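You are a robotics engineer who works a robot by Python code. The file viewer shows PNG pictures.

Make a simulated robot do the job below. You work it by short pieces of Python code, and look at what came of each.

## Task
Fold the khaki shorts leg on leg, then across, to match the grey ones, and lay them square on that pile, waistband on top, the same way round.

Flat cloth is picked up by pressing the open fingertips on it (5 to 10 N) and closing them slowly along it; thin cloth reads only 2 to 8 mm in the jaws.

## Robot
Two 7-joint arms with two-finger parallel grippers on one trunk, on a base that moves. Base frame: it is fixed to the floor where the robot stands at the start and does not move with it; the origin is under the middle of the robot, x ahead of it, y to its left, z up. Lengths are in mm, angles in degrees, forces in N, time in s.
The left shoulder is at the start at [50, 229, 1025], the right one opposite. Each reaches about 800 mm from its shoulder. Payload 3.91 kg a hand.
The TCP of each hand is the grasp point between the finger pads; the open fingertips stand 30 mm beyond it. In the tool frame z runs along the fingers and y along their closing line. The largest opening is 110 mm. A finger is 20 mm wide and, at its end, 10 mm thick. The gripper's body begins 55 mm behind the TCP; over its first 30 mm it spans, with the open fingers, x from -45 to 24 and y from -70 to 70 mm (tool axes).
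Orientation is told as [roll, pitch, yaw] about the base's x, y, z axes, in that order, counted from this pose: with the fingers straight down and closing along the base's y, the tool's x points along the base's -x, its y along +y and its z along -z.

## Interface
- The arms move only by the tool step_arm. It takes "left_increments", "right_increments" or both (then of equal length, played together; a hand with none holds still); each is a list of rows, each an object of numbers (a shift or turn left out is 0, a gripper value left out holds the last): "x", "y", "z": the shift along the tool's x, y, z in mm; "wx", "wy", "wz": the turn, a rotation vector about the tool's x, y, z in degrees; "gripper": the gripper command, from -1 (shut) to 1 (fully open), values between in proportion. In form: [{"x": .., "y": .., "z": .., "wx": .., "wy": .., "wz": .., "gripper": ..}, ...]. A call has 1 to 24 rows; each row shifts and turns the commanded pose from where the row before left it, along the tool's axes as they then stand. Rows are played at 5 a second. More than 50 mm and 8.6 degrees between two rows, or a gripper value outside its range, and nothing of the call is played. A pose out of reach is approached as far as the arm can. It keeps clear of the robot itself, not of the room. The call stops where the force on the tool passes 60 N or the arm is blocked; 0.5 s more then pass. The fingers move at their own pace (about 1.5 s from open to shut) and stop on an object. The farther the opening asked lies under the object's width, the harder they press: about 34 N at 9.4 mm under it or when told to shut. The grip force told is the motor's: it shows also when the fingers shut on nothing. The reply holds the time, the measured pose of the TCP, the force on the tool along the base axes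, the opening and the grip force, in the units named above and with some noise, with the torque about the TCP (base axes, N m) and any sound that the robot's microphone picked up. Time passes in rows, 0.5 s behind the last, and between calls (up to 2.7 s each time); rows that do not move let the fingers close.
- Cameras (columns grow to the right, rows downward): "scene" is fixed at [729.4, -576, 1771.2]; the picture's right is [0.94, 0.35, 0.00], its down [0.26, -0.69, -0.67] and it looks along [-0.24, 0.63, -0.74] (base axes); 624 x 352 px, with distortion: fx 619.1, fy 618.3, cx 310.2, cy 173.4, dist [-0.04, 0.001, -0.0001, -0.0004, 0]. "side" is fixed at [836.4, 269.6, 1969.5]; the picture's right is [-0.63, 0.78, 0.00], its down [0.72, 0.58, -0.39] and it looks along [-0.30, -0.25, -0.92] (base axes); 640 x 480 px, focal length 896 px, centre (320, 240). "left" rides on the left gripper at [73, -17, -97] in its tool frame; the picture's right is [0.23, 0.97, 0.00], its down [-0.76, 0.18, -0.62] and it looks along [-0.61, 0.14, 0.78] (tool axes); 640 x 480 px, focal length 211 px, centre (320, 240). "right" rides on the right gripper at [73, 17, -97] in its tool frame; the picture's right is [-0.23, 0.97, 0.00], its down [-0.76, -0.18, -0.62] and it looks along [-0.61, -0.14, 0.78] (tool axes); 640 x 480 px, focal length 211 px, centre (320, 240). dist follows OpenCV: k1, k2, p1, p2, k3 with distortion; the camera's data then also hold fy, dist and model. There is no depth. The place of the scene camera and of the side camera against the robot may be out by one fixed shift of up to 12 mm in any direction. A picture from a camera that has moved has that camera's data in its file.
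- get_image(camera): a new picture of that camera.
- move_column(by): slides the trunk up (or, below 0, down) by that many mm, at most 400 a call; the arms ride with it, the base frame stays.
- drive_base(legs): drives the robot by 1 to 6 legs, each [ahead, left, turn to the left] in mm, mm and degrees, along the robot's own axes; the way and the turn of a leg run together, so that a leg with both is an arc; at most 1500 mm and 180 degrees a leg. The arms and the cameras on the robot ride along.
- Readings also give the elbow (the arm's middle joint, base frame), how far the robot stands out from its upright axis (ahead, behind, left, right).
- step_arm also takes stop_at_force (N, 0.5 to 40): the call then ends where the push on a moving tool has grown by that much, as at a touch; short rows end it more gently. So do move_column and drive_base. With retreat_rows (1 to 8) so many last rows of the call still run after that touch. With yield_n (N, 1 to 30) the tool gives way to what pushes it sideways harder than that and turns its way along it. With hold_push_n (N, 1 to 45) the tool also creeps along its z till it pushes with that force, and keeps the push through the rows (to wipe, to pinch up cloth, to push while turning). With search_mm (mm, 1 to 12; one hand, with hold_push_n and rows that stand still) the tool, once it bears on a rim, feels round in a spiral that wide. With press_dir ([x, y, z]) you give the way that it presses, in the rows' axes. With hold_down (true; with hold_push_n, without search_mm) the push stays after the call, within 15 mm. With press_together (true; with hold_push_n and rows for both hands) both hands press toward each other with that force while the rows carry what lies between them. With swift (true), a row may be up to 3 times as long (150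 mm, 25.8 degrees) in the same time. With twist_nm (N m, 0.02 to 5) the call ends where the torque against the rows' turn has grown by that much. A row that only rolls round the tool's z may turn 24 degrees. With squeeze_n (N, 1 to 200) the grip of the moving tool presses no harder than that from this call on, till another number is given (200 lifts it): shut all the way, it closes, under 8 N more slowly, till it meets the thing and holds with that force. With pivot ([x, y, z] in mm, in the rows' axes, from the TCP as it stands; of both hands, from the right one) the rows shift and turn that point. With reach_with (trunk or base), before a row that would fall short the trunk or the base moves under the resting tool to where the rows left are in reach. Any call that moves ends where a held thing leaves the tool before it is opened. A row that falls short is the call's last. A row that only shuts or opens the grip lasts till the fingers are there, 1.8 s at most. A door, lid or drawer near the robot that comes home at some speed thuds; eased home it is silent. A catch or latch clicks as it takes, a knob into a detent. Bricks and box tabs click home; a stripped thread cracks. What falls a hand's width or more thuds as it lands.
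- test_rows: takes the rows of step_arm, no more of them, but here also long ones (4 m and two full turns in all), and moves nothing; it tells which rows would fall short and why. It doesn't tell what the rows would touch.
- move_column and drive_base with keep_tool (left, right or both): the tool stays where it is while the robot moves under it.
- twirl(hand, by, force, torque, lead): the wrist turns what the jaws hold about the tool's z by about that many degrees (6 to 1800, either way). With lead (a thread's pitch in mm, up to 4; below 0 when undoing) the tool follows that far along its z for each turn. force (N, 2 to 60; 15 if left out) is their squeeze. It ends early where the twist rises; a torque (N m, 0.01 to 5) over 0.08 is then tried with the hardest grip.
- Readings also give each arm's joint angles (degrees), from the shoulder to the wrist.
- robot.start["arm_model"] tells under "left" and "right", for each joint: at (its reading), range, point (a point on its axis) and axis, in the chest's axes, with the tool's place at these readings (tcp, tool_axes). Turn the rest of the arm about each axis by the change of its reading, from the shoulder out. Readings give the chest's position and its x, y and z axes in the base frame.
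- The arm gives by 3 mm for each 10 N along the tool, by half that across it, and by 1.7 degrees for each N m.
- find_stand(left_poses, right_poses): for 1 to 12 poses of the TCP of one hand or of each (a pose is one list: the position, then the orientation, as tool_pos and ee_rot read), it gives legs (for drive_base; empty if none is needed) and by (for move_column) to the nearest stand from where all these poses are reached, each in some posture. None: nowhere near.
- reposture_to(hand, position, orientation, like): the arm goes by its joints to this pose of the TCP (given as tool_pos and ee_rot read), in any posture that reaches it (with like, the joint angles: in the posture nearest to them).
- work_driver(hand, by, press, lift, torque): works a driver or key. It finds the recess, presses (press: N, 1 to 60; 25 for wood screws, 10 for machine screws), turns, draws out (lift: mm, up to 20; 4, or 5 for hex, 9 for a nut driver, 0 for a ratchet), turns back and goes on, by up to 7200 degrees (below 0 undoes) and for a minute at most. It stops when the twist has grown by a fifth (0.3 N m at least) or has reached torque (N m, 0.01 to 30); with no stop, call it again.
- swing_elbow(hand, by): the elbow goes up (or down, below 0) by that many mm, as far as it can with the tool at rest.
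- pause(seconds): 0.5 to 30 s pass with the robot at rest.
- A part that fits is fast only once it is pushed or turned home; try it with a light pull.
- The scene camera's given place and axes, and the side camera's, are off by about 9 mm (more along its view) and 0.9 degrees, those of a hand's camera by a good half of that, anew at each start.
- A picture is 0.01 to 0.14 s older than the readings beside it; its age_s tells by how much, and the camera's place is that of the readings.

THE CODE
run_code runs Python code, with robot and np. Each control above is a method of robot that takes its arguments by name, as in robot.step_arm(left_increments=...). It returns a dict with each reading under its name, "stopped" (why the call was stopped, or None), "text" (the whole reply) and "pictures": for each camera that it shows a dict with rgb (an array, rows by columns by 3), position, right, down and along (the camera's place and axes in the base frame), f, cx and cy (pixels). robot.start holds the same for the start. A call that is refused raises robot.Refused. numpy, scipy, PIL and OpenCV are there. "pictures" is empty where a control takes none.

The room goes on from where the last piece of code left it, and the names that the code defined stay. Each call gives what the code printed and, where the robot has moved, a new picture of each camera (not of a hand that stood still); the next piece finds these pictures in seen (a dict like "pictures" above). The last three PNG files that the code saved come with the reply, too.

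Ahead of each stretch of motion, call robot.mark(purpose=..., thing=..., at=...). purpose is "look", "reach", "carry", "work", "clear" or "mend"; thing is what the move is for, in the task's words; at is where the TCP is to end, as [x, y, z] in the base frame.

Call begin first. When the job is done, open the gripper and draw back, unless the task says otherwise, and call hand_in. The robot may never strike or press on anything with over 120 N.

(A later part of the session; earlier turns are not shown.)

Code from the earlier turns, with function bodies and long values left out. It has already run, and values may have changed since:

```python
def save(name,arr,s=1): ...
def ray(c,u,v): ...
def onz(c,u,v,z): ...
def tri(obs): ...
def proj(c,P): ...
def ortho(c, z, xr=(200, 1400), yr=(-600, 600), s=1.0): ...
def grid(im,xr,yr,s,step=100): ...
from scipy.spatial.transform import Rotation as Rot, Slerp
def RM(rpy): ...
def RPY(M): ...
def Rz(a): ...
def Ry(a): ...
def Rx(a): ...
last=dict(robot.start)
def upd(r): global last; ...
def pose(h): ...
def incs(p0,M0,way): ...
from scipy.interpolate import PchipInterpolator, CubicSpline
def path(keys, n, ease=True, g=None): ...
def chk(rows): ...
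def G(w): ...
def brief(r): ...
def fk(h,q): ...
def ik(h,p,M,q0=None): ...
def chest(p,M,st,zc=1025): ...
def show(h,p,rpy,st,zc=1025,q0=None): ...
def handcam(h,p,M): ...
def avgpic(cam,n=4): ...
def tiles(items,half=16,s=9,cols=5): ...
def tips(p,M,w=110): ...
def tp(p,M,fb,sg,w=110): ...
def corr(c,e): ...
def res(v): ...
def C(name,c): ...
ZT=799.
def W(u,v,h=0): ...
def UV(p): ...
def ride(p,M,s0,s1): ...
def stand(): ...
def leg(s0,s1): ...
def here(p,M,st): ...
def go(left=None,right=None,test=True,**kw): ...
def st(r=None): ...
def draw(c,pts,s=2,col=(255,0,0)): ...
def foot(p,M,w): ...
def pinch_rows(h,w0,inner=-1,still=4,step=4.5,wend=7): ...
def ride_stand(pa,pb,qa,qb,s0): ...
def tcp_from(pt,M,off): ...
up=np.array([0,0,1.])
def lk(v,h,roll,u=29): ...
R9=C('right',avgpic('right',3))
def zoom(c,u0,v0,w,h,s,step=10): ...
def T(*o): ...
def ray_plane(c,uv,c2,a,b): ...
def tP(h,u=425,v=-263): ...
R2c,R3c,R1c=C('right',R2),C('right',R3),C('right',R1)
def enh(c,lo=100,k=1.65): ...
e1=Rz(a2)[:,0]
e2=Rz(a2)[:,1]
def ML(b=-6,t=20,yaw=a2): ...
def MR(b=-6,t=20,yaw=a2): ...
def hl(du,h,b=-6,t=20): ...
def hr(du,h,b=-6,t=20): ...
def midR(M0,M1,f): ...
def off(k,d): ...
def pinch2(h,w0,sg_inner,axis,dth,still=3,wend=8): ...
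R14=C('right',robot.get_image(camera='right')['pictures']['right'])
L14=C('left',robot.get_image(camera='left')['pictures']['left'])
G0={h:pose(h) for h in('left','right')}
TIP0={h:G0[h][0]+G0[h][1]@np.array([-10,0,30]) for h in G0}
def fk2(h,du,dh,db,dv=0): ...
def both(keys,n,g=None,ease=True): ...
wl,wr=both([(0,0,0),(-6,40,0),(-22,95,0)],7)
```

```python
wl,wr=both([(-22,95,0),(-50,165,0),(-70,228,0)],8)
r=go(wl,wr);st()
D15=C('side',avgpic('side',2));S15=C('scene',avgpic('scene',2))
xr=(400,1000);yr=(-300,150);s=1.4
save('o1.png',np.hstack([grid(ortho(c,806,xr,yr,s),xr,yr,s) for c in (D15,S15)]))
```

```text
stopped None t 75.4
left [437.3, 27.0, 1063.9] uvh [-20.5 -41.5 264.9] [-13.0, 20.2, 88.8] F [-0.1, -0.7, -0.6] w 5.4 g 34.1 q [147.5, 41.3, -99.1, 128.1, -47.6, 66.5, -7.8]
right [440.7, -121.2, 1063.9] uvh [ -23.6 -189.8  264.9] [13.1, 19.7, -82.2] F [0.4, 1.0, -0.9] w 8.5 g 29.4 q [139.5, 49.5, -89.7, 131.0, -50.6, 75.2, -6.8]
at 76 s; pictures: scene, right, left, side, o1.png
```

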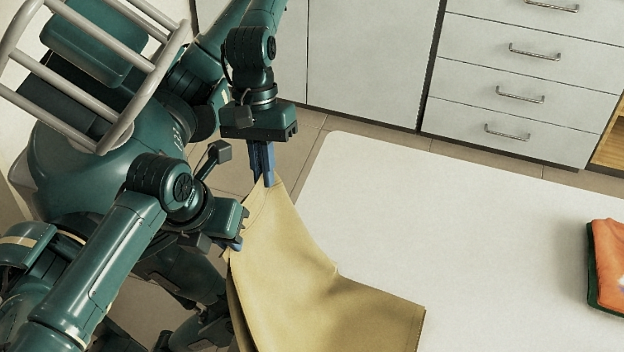

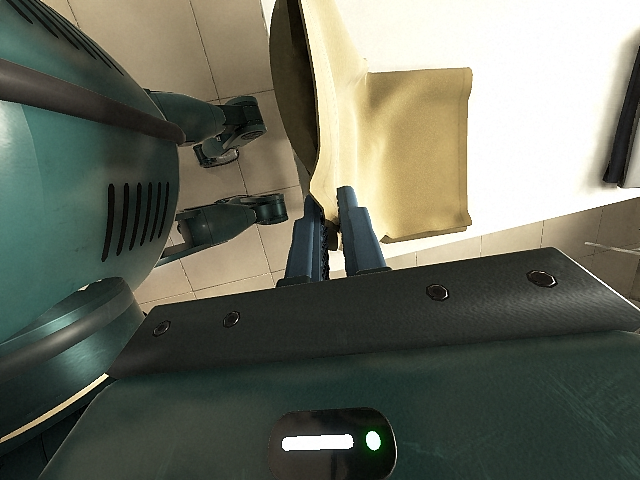

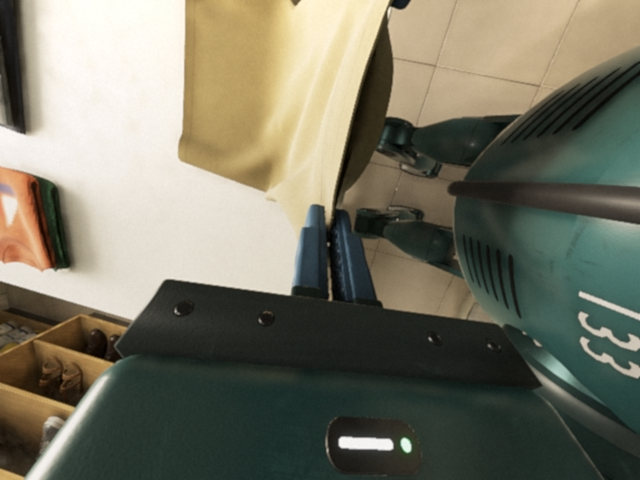

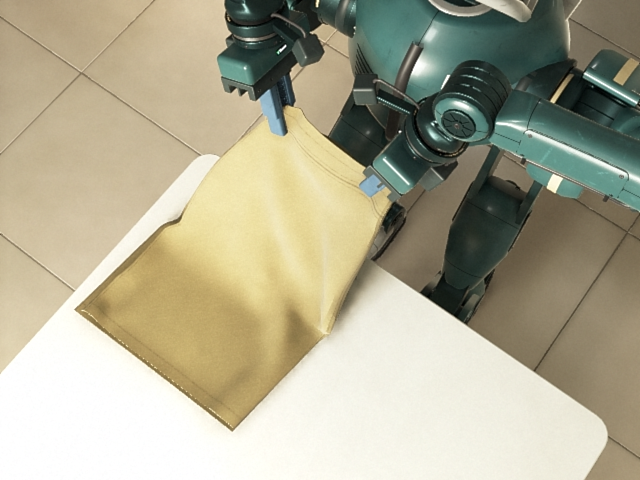

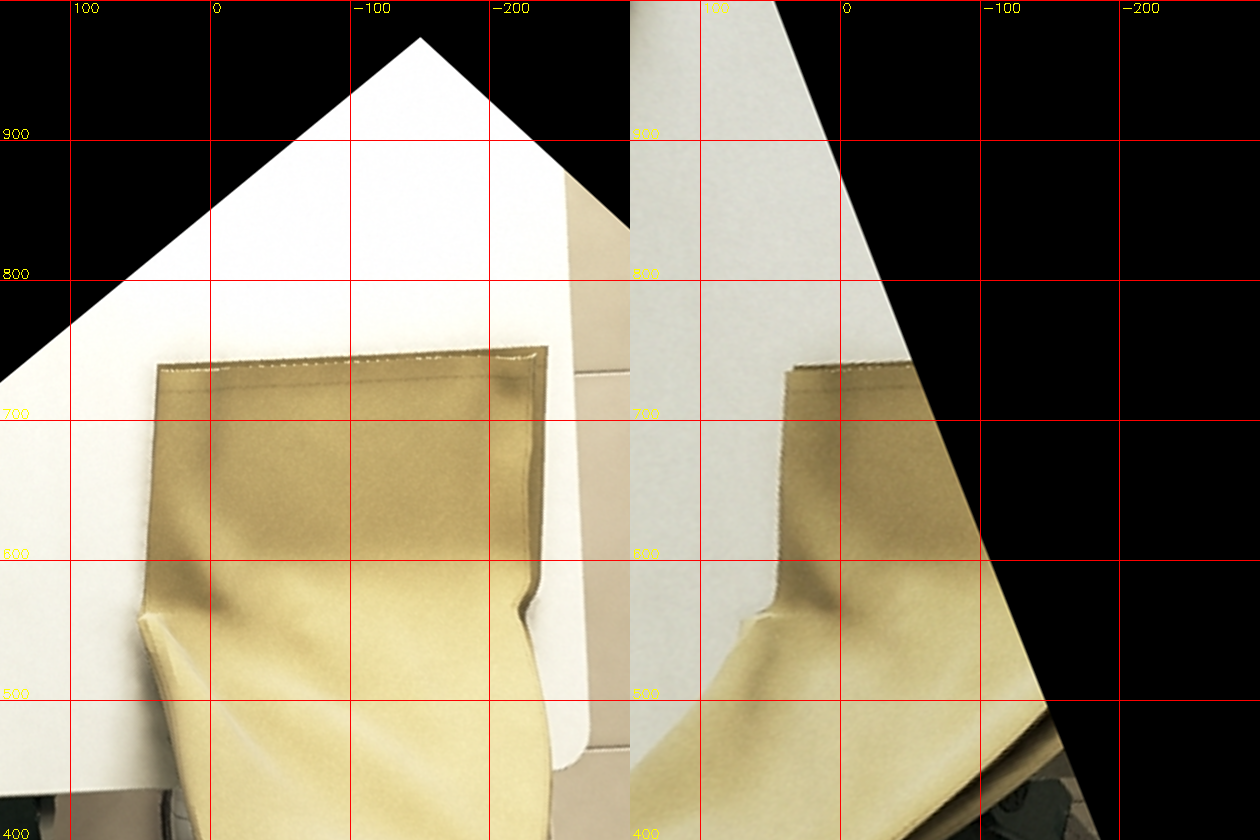

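```python
wl,wr=both([(-70,228,0),(0,218,4),(80,195,10),(160,148,15),(205,98,18)],13)
robot.mark(purpose='work',thing='fold the khaki shorts across',at=fk2('right',249,16,20)[0].tolist())
r=go(wl,wr);st()
```

```text
stopped None t 78.8
left [720.6, 45.1, 934.4] uvh [263.3 -35.8 135.4] [5.9, 20.2, 95.8] F [-0.6, -0.4, -0.1] w 5.4 g 34.3 q [109.3, 17.8, -109.1, 62.3, -48.7, 78.5, -50.1]
right [724.7, -104.1, 933.8] uvh [ 260.9 -185.1  134.8] [-5.8, 20.1, -88.4] F [-0.6, 0.9, -0.3] w 8.5 g 29.2 q [105.6, 24.2, -101.2, 66.1, -56.3, 82.5, -49.5]
at 79 s; pictures: scene, right, left, side
```

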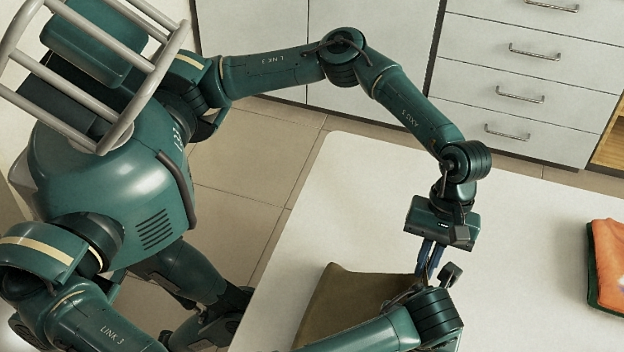

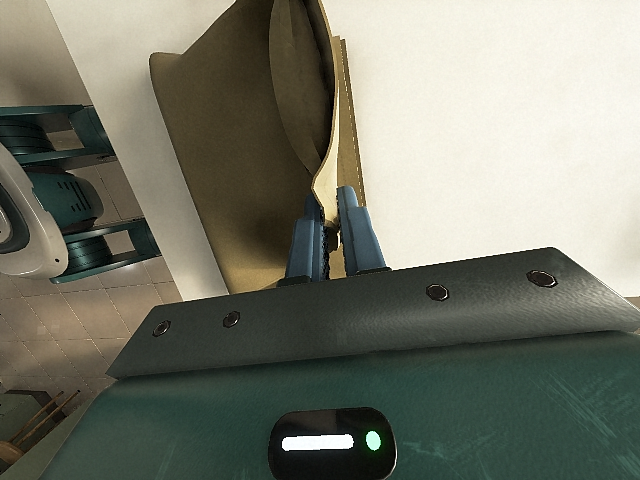

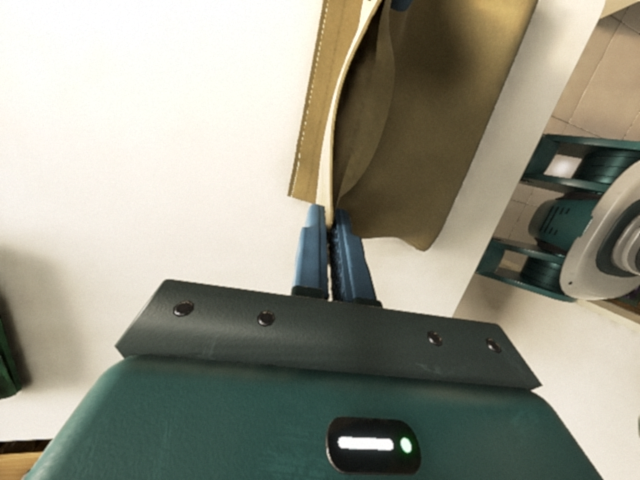

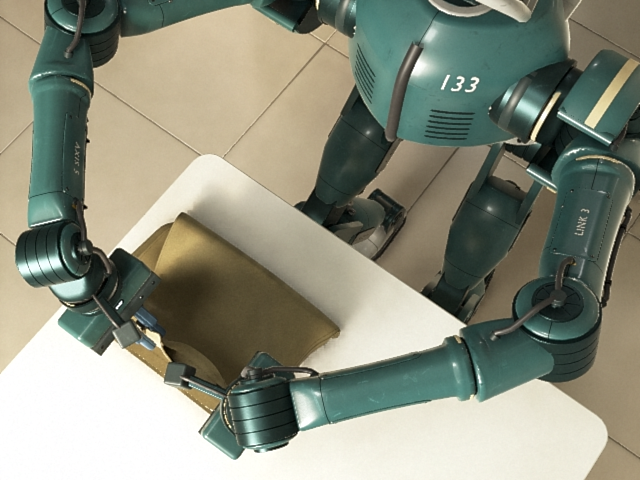

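```python
D16=C('side',seen['side']);R16=C('right',seen['right']);L16=C('left',seen['left']);S16=C('scene',seen['scene'])
save('c1.png',zoom(D16,100,190,260,250,4,20))
print('fold inner corner',tri([(D16,340,333),(R16,151,55),(L16,425,250),(S16,331,263)]))
print('fold outer corner',onz(D16,183,212,815),'hem inner',onz(L16,288,196,803),onz(R16,344,39,803))
save('c2.png',R16['rgb'][0:300,120:420],3.5)
```

```text
fold inner corner (array([548.22073506,  61.9173024 , 811.63957365]), [2.2, 2.2, 1.1, 1.1])
fold outer corner [ 552.45297838 -221.23402556  815.        ] hem inner [741.24482837  38.04720792 803.        ] [737.99725171  33.84000624 803.        ]
at 79 s; pictures: c1.png, c2.png
```

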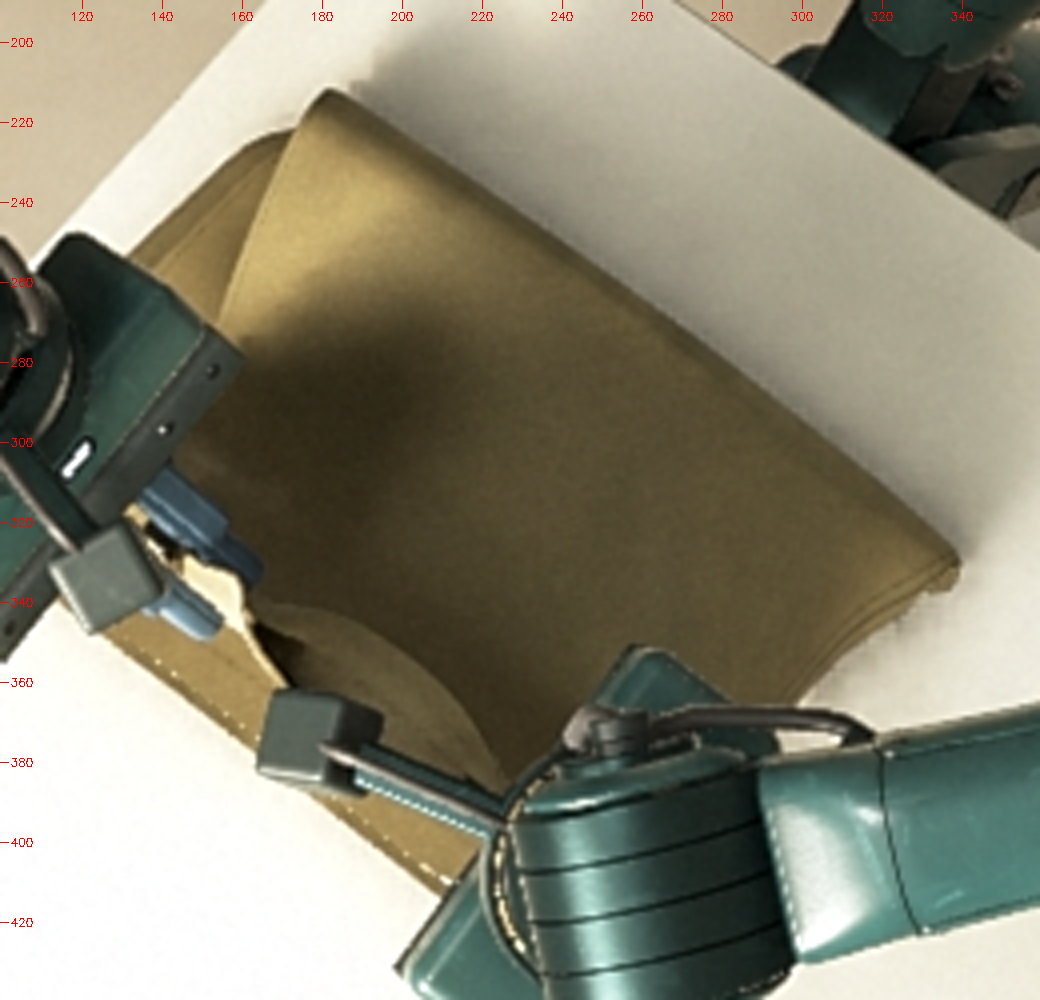

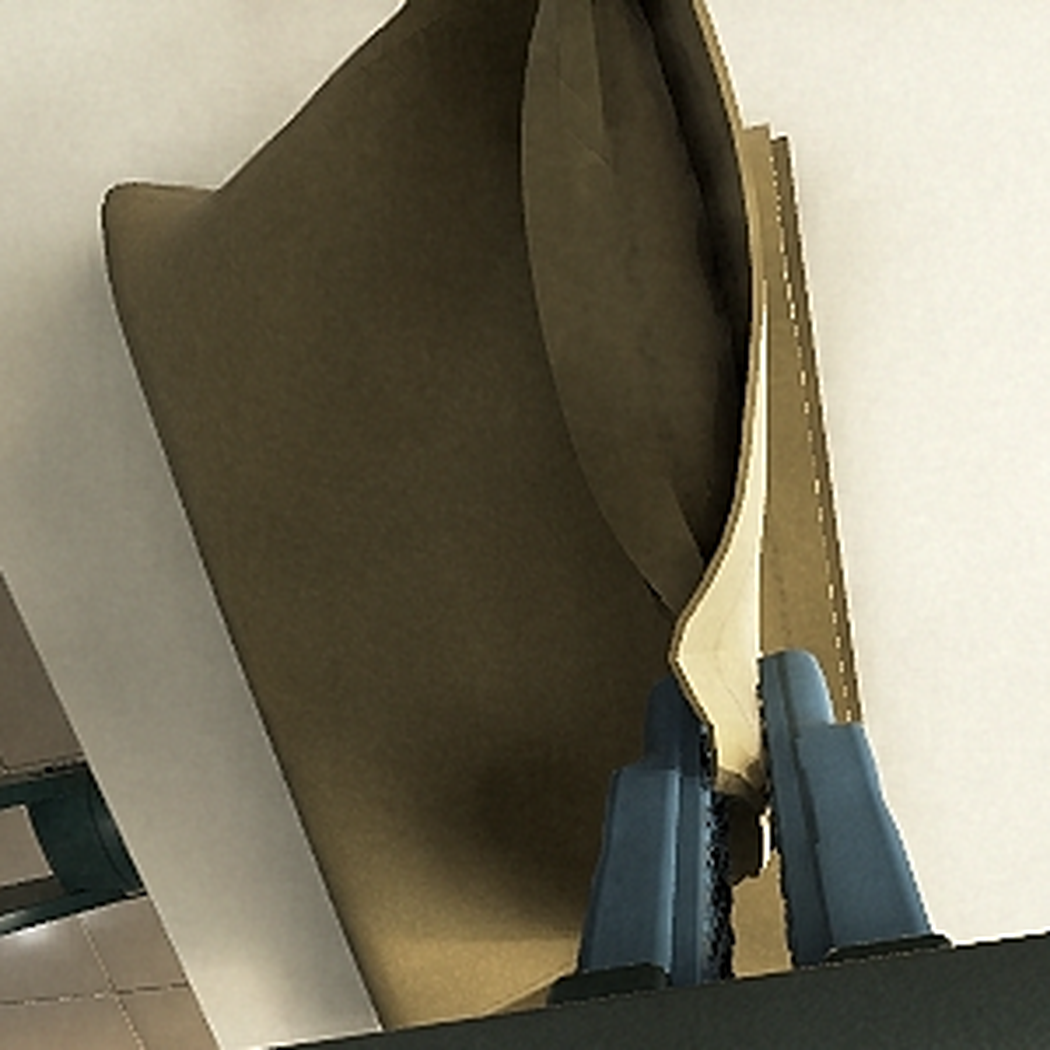

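```python
wl,wr=both([(205,98,18),(235,55,21),(249,14,22)],7)
r=go(wl,wr);st()
D17=C('side',avgpic('side',2));R17=C('right',avgpic('right',1));L17=C('left',avgpic('left',1))
save('c1.png',np.hstack([R17['rgb'][0:300,100:440],L17['rgb'][0:300,220:560]]),2.2)
```

```text
stopped None t 80.7
left [767.0, 46.0, 850.7] uvh [309.7 -36.9  51.7] [10.1, 20.0, 96.9] F [0.2, -0.5, 1.3] w 5.4 g 33.9 q [95.9, 5.8, -109.0, 34.9, -49.1, 83.7, -63.4]
right [771.0, -102.2, 850.0] uvh [ 307.2 -185.2   51. ] [-10.7, 19.9, -90.4] F [0.1, 0.2, 0.2] w 8.2 g 28.7 q [94.3, 12.9, -101.7, 41.2, -56.6, 85.6, -62.3]
at 81 s; pictures: scene, right, left, side, c1.png
```

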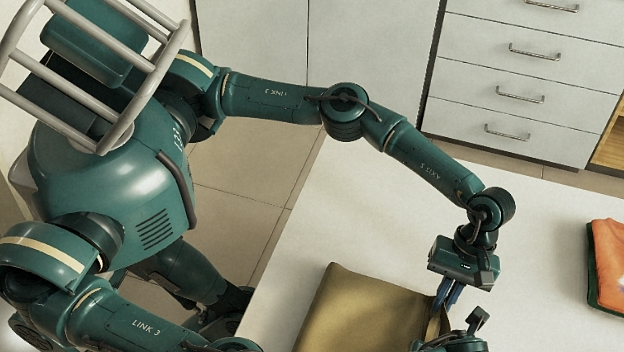

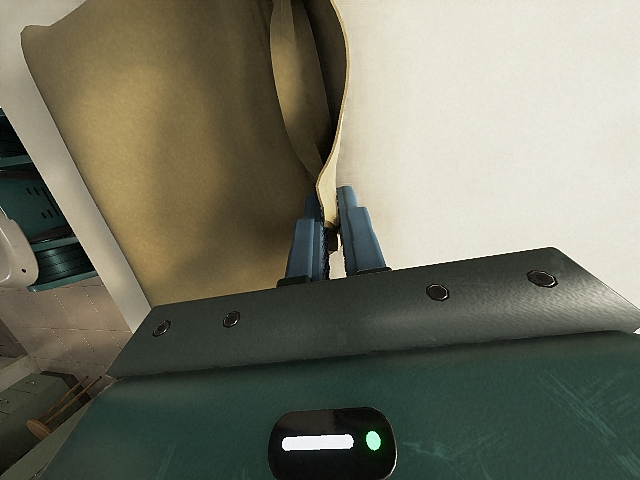

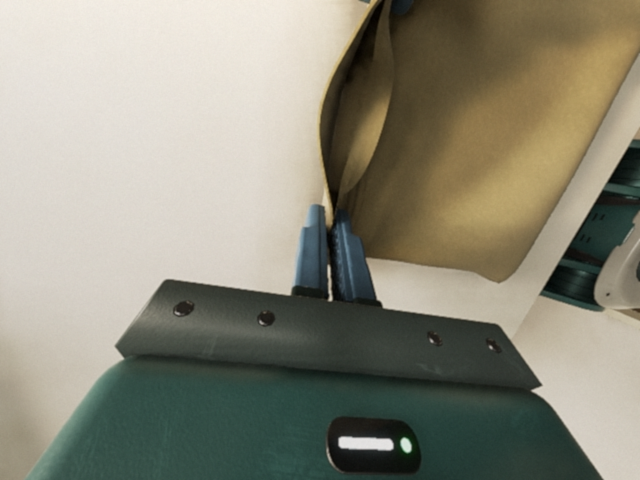

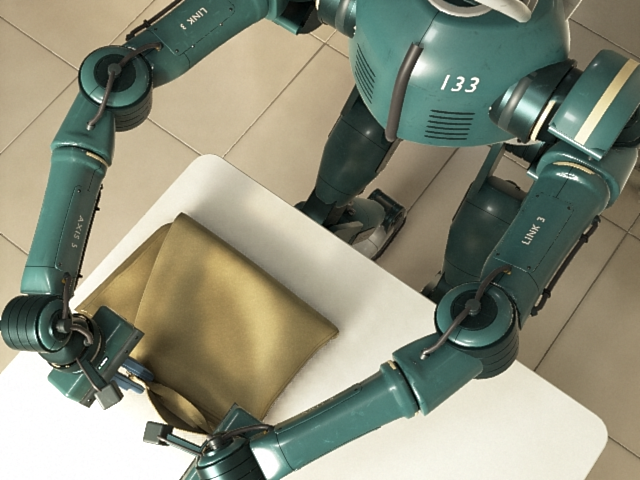

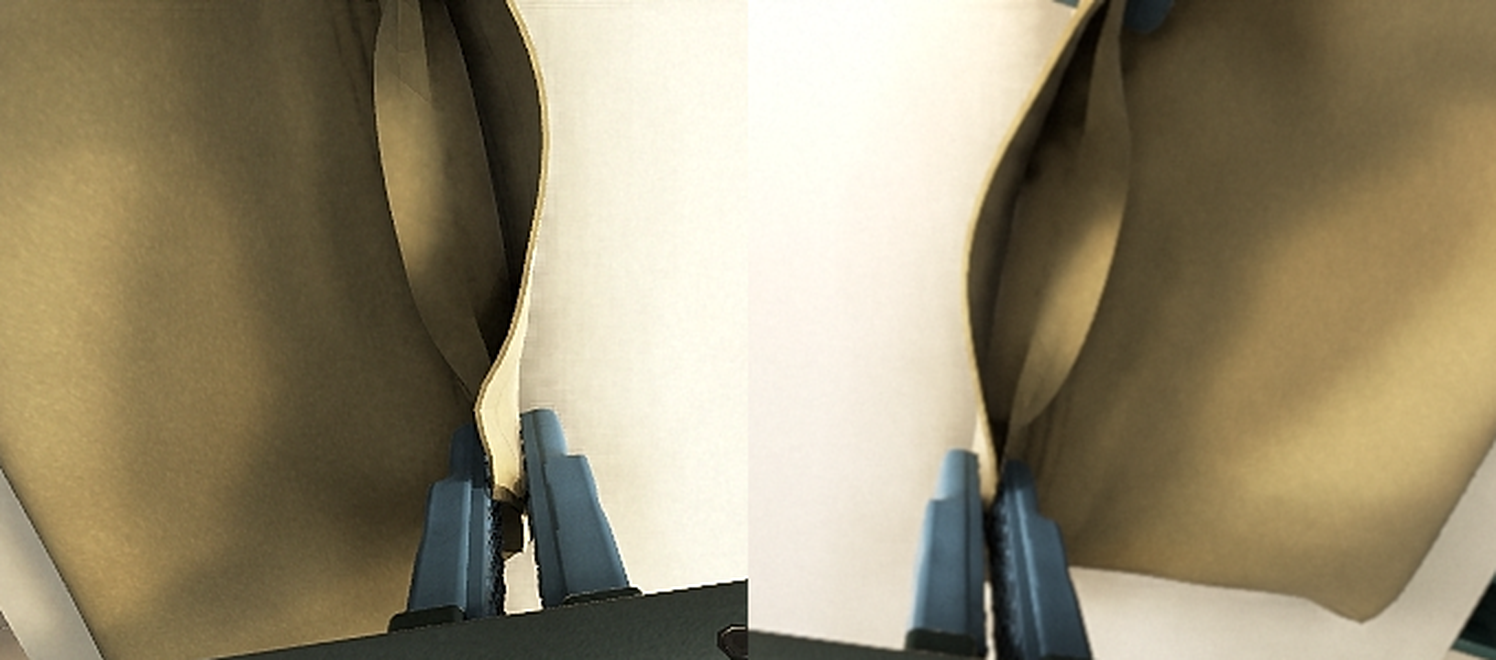

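```python
def fk3(h,du,dh,db,w):
    sg=1 if h=='left' else -1
    N=Rot.from_rotvec(e2*np.radians(db)).as_matrix()@G0[h][1]
    return (tcp_from(TIP0[h]+du*e1+dh*up,N,[-10,sg*w/2,30]),N,G(w))
ks=[(246,16,19,18),(247,18,15,30),(250,20,11,42),(258,20,7,52),(272,19,2,58),(287,18,-3,58),(302,18,-7,58),(314,24,-10,58),(322,42,-12,58),(322,72,-12,58),(310,108,-12,58),(285,140,-12,58),(250,165,-12,58),(210,180,-12,58),(180,185,-12,58),(165,186,-12,58)]
wl=[fk3('left',*k) for k in ks];wr=[fk3('right',*k) for k in ks]
robot.mark(purpose='clear',thing='khaki shorts',at=wr[-1][0].tolist())
r=go(wl,wr);st()
```

```text
stopped None t 84.4
left [691.3, 42.9, 1031.8] uvh [233.9 -36.7 232.8] [-25.7, 18.8, 84.6] F [0.6, 0.1, 0.1] w 57.5 g 0.1 q [130.2, 28.4, -114.3, 92.0, -63.2, 56.3, -36.9]
right [694.9, -106.3, 1032.2] uvh [ 231.  -186.   233.2] [26.0, 18.0, -78.0] F [0.4, 0.4, 0.2] w 58.1 g 0.1 q [123.7, 36.3, -104.3, 95.4, -71.8, 64.0, -36.0]
at 84 s; pictures: scene, right, left, side
```

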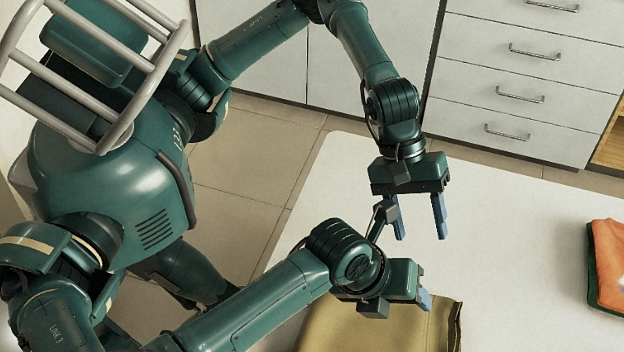

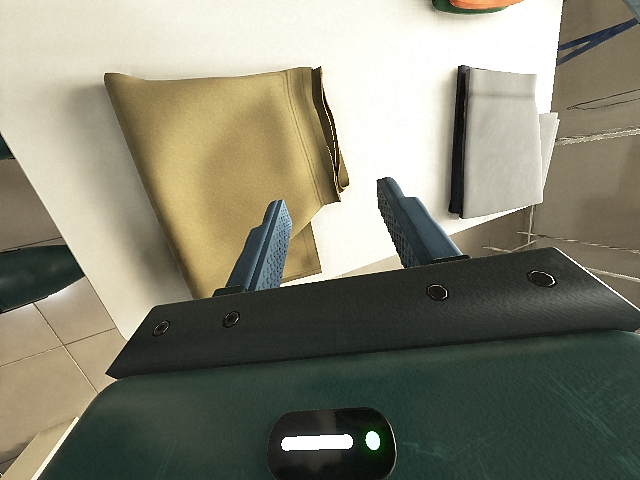

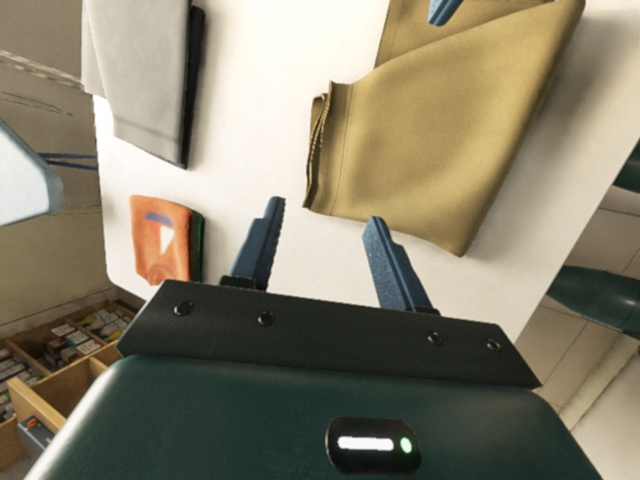

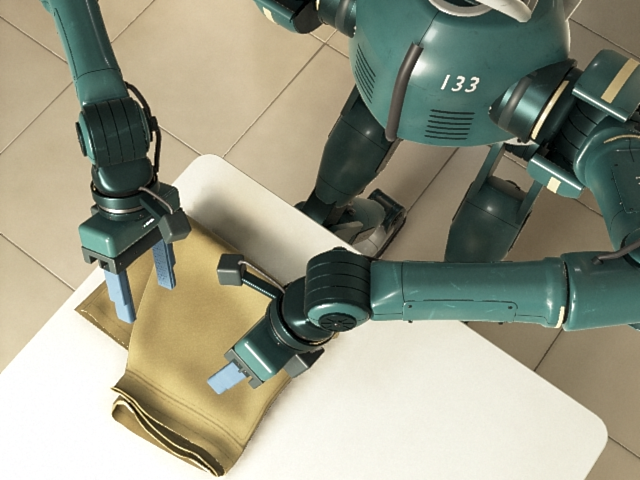

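```python
D18=C('side',avgpic('side',3));R18=C('right',avgpic('right',3));L18=C('left',avgpic('left',3));S18=C('scene',avgpic('scene',2))
xr=(450,900);yr=(-300,150);s=1.1
save('o1.png',np.hstack([grid(ortho(c,818,xr,yr,s),xr,yr,s,50) for c in (D18,R18,L18)]))
save('c1.png',zoom(D18,70,350,200,130,6))
save('c2.png',np.hstack([zoom(R18,260,50,110,180,5),zoom(L18,280,60,110,180,5)]))
```

```text
at 84 s; pictures: o1.png, c1.png, c2.png
```

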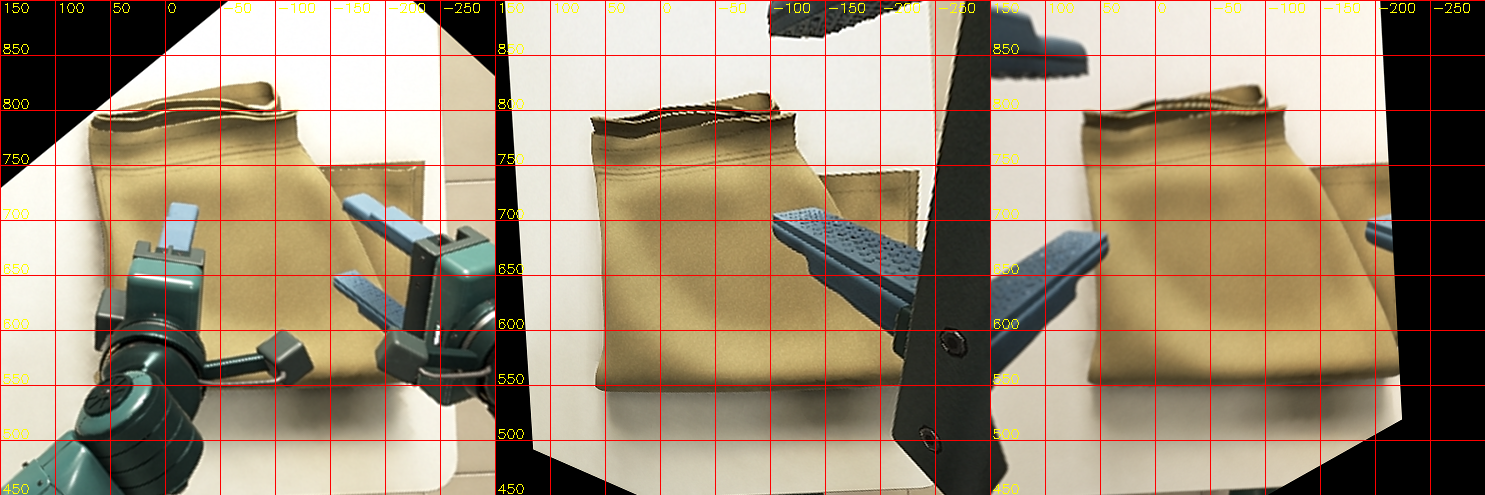

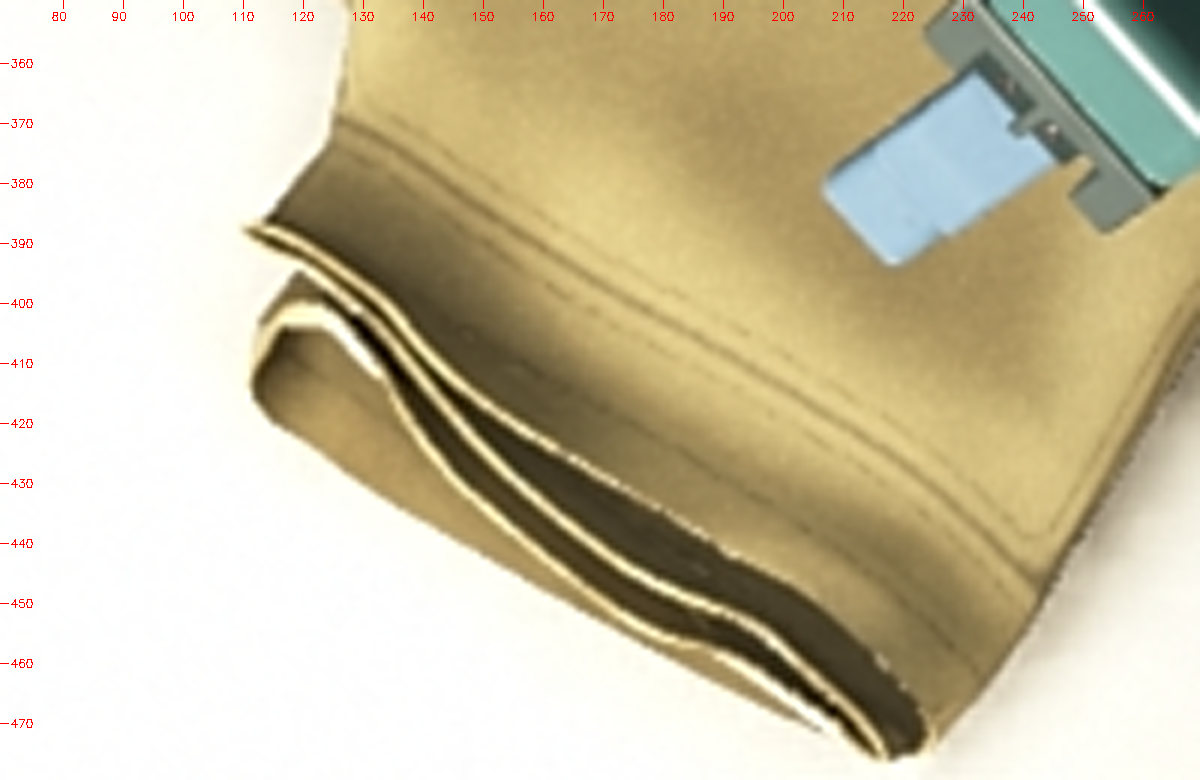

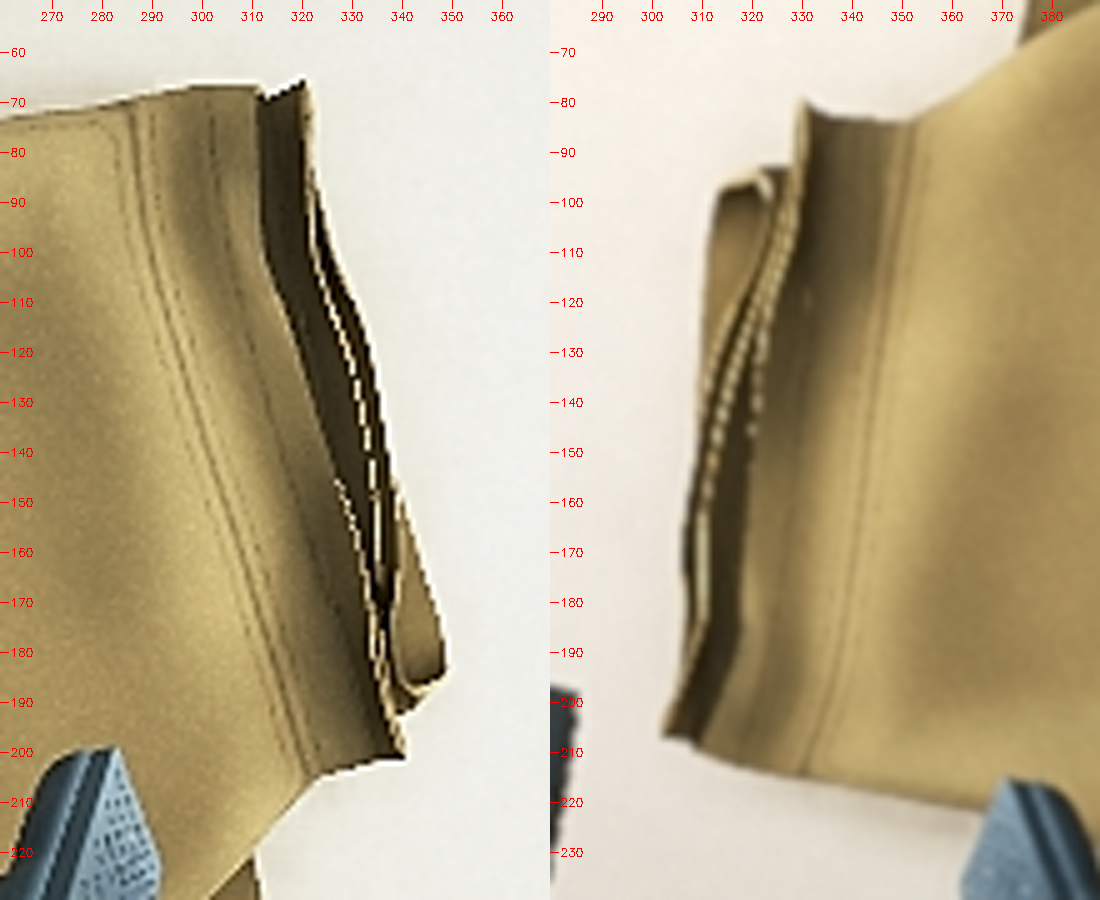

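```python
print('seam pts',tri([(D18,126,369.5),(R18,322,204.5),(L18,352,83.5)]),tri([(D18,243,446),(R18,286,70),(L18,330,214.5)]))
print('waist tips',tri([(D18,110.5,387.5),(R18,340.5,201),(L18,330,79.5)]),tri([(D18,217,475.5),(R18,320.5,66),(L18,302.5,206.5)]))
print('fold corner',tri([(R18,105,74),(L18,461,256)]))
print('sink legs',onz(R9,125,160,0).round(),onz(R9,176,211,0).round(),onz(R9,52,165,0).round(),onz(R9,122,213,0).round(),onz(R1c,203,139,0).round(),onz(R1c,246,171,0).round(),'rack',onz(R1c,284,172,0).round(),'cab',onz(R1c,165,157,0).round(),onz(R1c,0,66,0).round())
a3=1.3;f1=Rz(a3)[:,0];f2=Rz(a3)[:,1]
TT=12
def MM(h,th,yaw=a3): return ML(-th,TT,yaw) if h=='left' else MR(-th,TT,yaw)
SGI=dict(left=-1,right=1)
PIN=dict(left=np.array([590,24,ZT]),right=np.array([594.5,-186,ZT]))
def pk(h,th,w,dh,du=0,pin=None,yaw=a3):
    M=MM(h,th,yaw);P=(PIN[h] if pin is None else pin)+du*Rz(yaw)[:,0]+dh*up
    return (tcp_from(P,M,[-10,SGI[h]*w/2,30]),M)
s0=stand()
seq=[(13,60,60,0),(13,60,14,0),(42,14,14,0),(42,14,150,30),(42,14,310,90)]
for h in('left','right'):
    q0=last[h+'_joint angles']
    for k in seq:
        p,M=pk(h,*k);q0=show(h,p.round().tolist(),RPY(M).round().tolist(),s0,q0=q0)
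print(robot.test_rows(left_increments=incs(*pose('left'),[pk('left',*k) for k in seq]),right_increments=incs(*pose('right'),[pk('right',*k) for k in seq]))['text'])
```

```text
seam pts (array([ 769.59042341, -122.42736238,  812.58944272]), [1.3, 2.6, 3.4]) (array([747.10902952,  62.84652107, 813.29500793]), [1.3, 2.2, 3.1])
waist tips (array([ 800.63071186, -121.02738314,  816.97272003]), [1.1, 3.1, 3.9]) (array([794.94552358,  63.65208615, 819.74872583]), [0.4, 2.3, 2.6])
fold corner (array([547.7721872 ,  61.38699629, 808.62541276]), [2.3, 2.3])
sink legs [ 1699. -1146.     0.] [ 2207. -1131.     0.] [ 1727. -1552.     0.] [ 2208. -1528.     0.] [ 1709. -1150.     0.] [ 2207. -1128.     0.] rack [2397. -820.    0.] cab [ 1747. -1548.     0.] [  985. -1565.     0.]
left [554.0, 20.0, 883.0] [-13.0, 12.0, 89.0] (166.7, -45.3, 3.3879925874014107) chest [ 390.   42. -142.] q [ 129.   25. -124.  121.  -77.   47.   -7.] err 0.0 elbow [280. 343. 175.] reach 336.0
left [554.0, 20.0, 837.0] [-13.0, 12.0, 89.0] (166.7, -45.3, 3.3879925874014107) chest [ 390.   42. -188.] q [ 125.   22. -128.  121.  -86.   42.   -1.] err 0.0 elbow [298. 330. 157.] reach 334.0
left [564.0, 20.0, 832.0] [-43.0, 9.0, 83.0] (166.7, -45.3, 3.3879925874014107) chest [ 400.   42. -193.] q [ 113.   24. -124.  134. -141.   64.   33.] err 0.0 elbow [322. 338. 102.] reach 274.0
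left [594.0, 21.0, 968.0] [-43.0, 9.0, 83.0] (166.7, -45.3, 3.3879925874014107) chest [430.  41. -57.] q [ 127.   31. -110.  128. -110.   62.    9.] err 0.0 elbow [273. 373. 162.] reach 305.0
left [654.0, 22.0, 1128.0] [-43.0, 9.0, 83.0] (166.7, -45.3, 3.3879925874014107) chest [490.  38. 103.] q [132.  28. -97. 100. -86.  71. -21.] err 0.0 elbow [260. 359. 189.] reach 423.0
right [558.0, -183.0, 883.0] [13.0, 12.0, -86.0] (166.7, -45.3, 3.3879925874014107) chest [ 382. -161. -142.] q [ 121.   54. -116.  130.  -86.   64.  -16.] err 0.0 elbow [ 222. -471.   92.] reach 294.0
right [558.0, -183.0, 837.0] [13.0, 12.0, -86.0] (166.7, -45.3, 3.3879925874014107) chest [ 382. -161. -188.] q [ 115.   54. -120.  131.  -95.   59.  -13.] err 0.0 elbow [ 233. -468.   75.] reach 292.0
right [568.0, -183.0, 832.0] [43.0, 9.0, -81.0] (166.7, -45.3, 3.3879925874014107) chest [ 392. -161. -193.] q [ 114.   53. -130.  143. -146.   60.   17.] err 5.5 elbow [ 238. -467.   69.] reach 232.0
right [598.0, -182.0, 968.0] [43.0, 9.0, -81.0] (166.7, -45.3, 3.3879925874014107) chest [ 422. -162.  -57.] q [ 132.   56. -116.  137. -109.   62.   -4.] err 0.0 elbow [ 194. -477.  119.] reach 261.0
right [658.0, -181.0, 1128.0] [43.0, 9.0, -81.0] (166.7, -45.3, 3.3879925874014107) chest [ 482. -164.  103.] q [ 139.   48. -103.  108.  -83.   71.  -29.] err 0.0 elbow [ 201. -445.  164.] reach 390.0
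every row is in reach
at 84 s; pictures: scene, side
```

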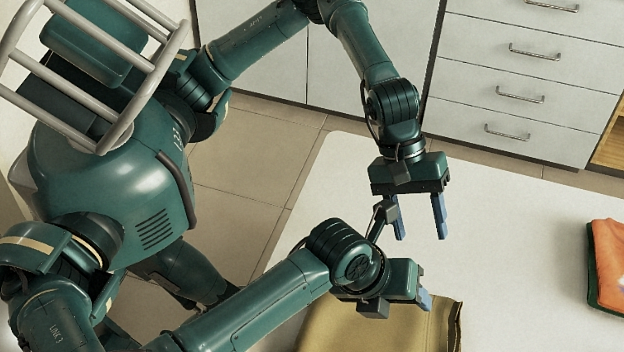

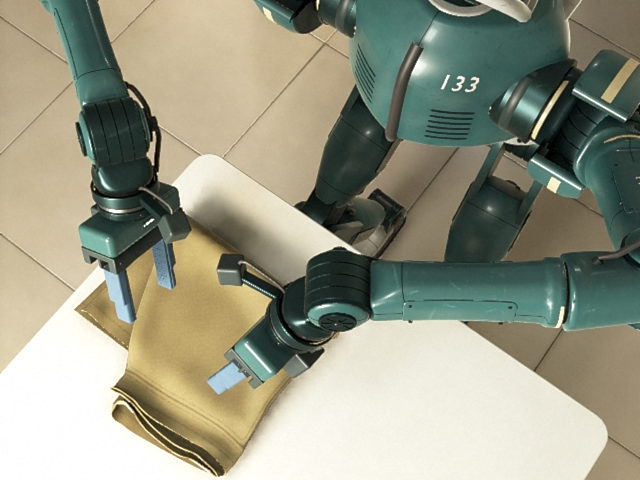

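```python
pl_,Ml_=pose('left');pr_,Mr_=pose('right')
wl=path([(pl_,Ml_),pk('left',15,60,80,8),pk('left',13,60,50)],8,g=G(60))
wr=path([(pr_,Mr_),pk('right',15,60,80,8),pk('right',13,60,50)],8,g=G(60))
robot.mark(purpose='reach',thing='fold edge of the khaki shorts',at=pk('right',13,60,14)[0].tolist())
r=go(wl,wr);st()
R19=C('right',avgpic('right',2));L19=C('left',avgpic('left',2));D19=C('side',avgpic('side',2))
save('c1.png',draw(R19,foot(*pk('right',13,60,14),60)+foot(*pose('right'),60),3)[100:900,600:1500])
save('c2.png',draw(L19,foot(*pk('left',13,60,14),60)+foot(*pose('left'),60),3)[100:900,600:1500])
```

```text
stopped None t 86.5
left [553.8, 20.0, 873.1] uvh [ 95.6 -53.6  74.1] [-13.3, 11.7, 88.6] F [0.1, -0.1, 0.2] w 60.5 g 0.0 q [130.6, 22.6, -126.8, 121.1, -76.8, 44.0, -6.5]
right [557.0, -182.3, 871.4] uvh [  89.9 -255.9   72.4] [13.1, 11.7, -86.1] F [-0.1, 0.4, 0.2] w 61.2 g 0.0 q [121.3, 53.7, -118.6, 130.5, -87.4, 61.5, -14.9]
at 86 s; pictures: scene, right, left, side, c1.png, c2.png
```

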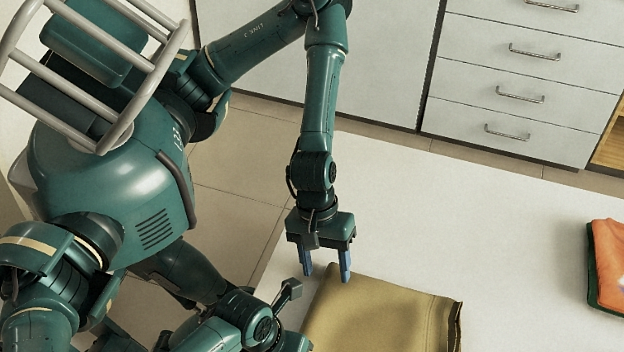

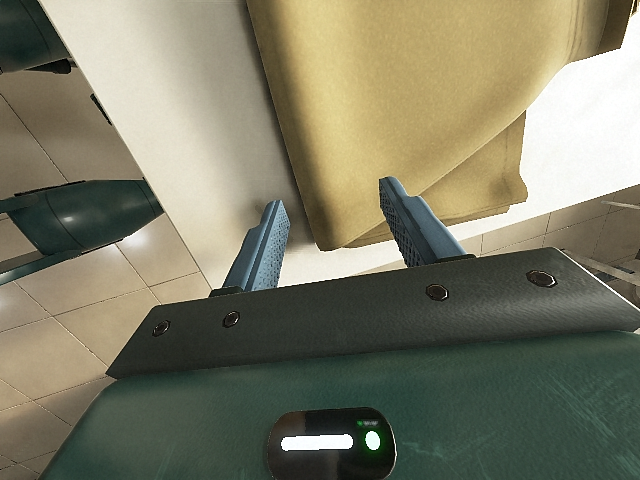

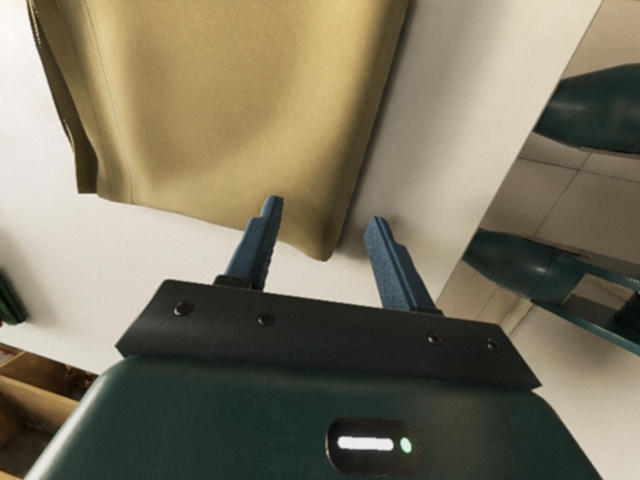

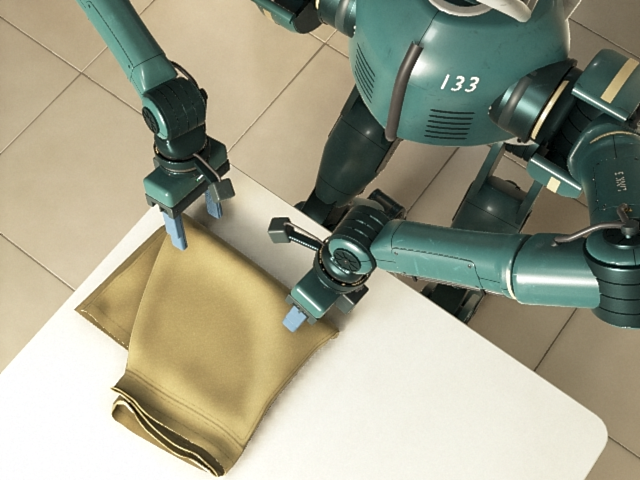

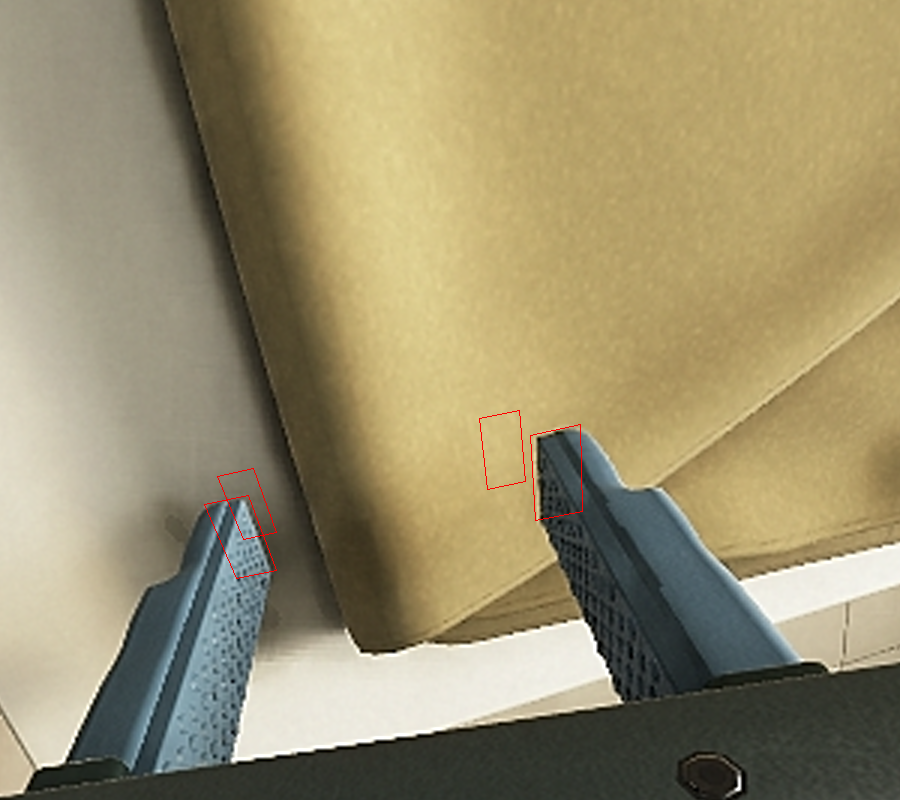

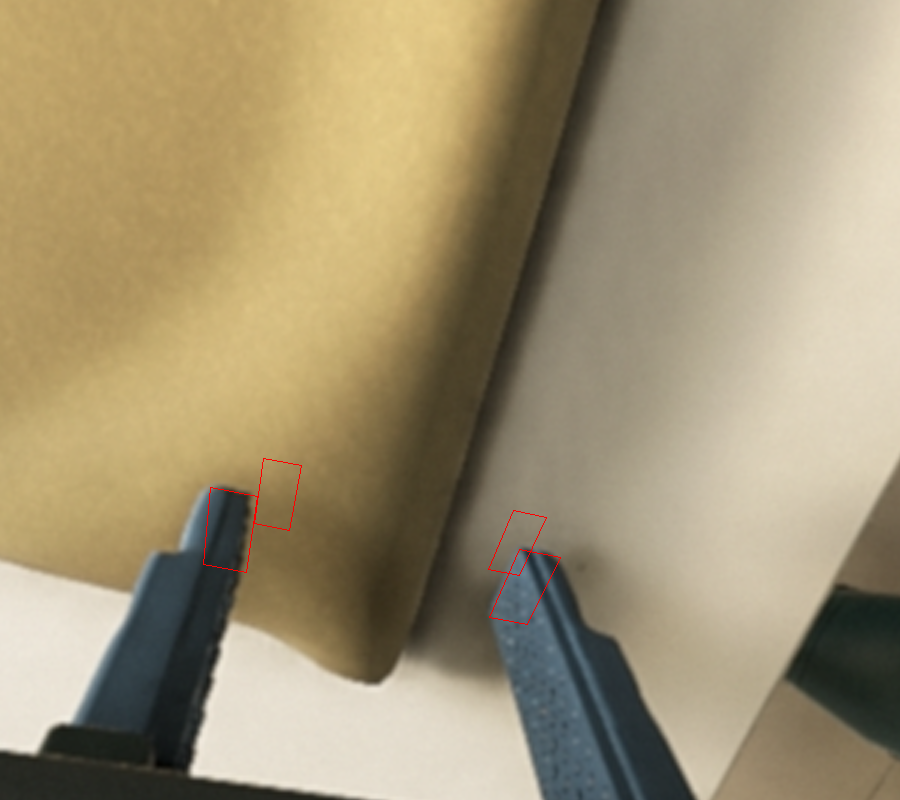

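```python
PIN=dict(left=np.array([595,24,ZT]),right=np.array([596,-182,ZT]))
hs=(36,26,20,16,13,10,7)
wl=[pk('left',12,60,h) for h in hs];wr=[pk('right',12,60,h) for h in hs]
r=go(wl,wr,stop_at_force=5);st()
for h in('left','right'): print([f[3].round(1) for f in foot(*pose(h),60)])
```

```text
stopped stopped in row 6 (left hand): the force on the tool changed by as much as was asked; the commanded pose now lies on the row's line, as far along as the tool got t 88.8
left [558.9, 19.3, 838.9] uvh [100.6 -54.5  39.9] [-12.2, 11.9, 88.8] F [0.0, 0.0, 0.9] w 60.5 g 0.0 q [126.2, 20.8, -129.4, 119.6, -81.5, 40.8, -4.4]
right [560.1, -179.8, 839.8] uvh [  93.1 -253.5   40.8] [12.3, 12.0, -86.2] F [0.3, 0.3, 0.4] w 61.2 g 0.1 q [116.5, 52.5, -120.3, 129.5, -92.3, 58.4, -13.4]
[array([594.7,  23.6, 814.3]), array([536. ,  22.2, 801.9])]
[array([ 537.4, -183.7,  802.8]), array([ 596.1, -182.4,  815.3])]
at 89 s; pictures: scene, right, left, side
```

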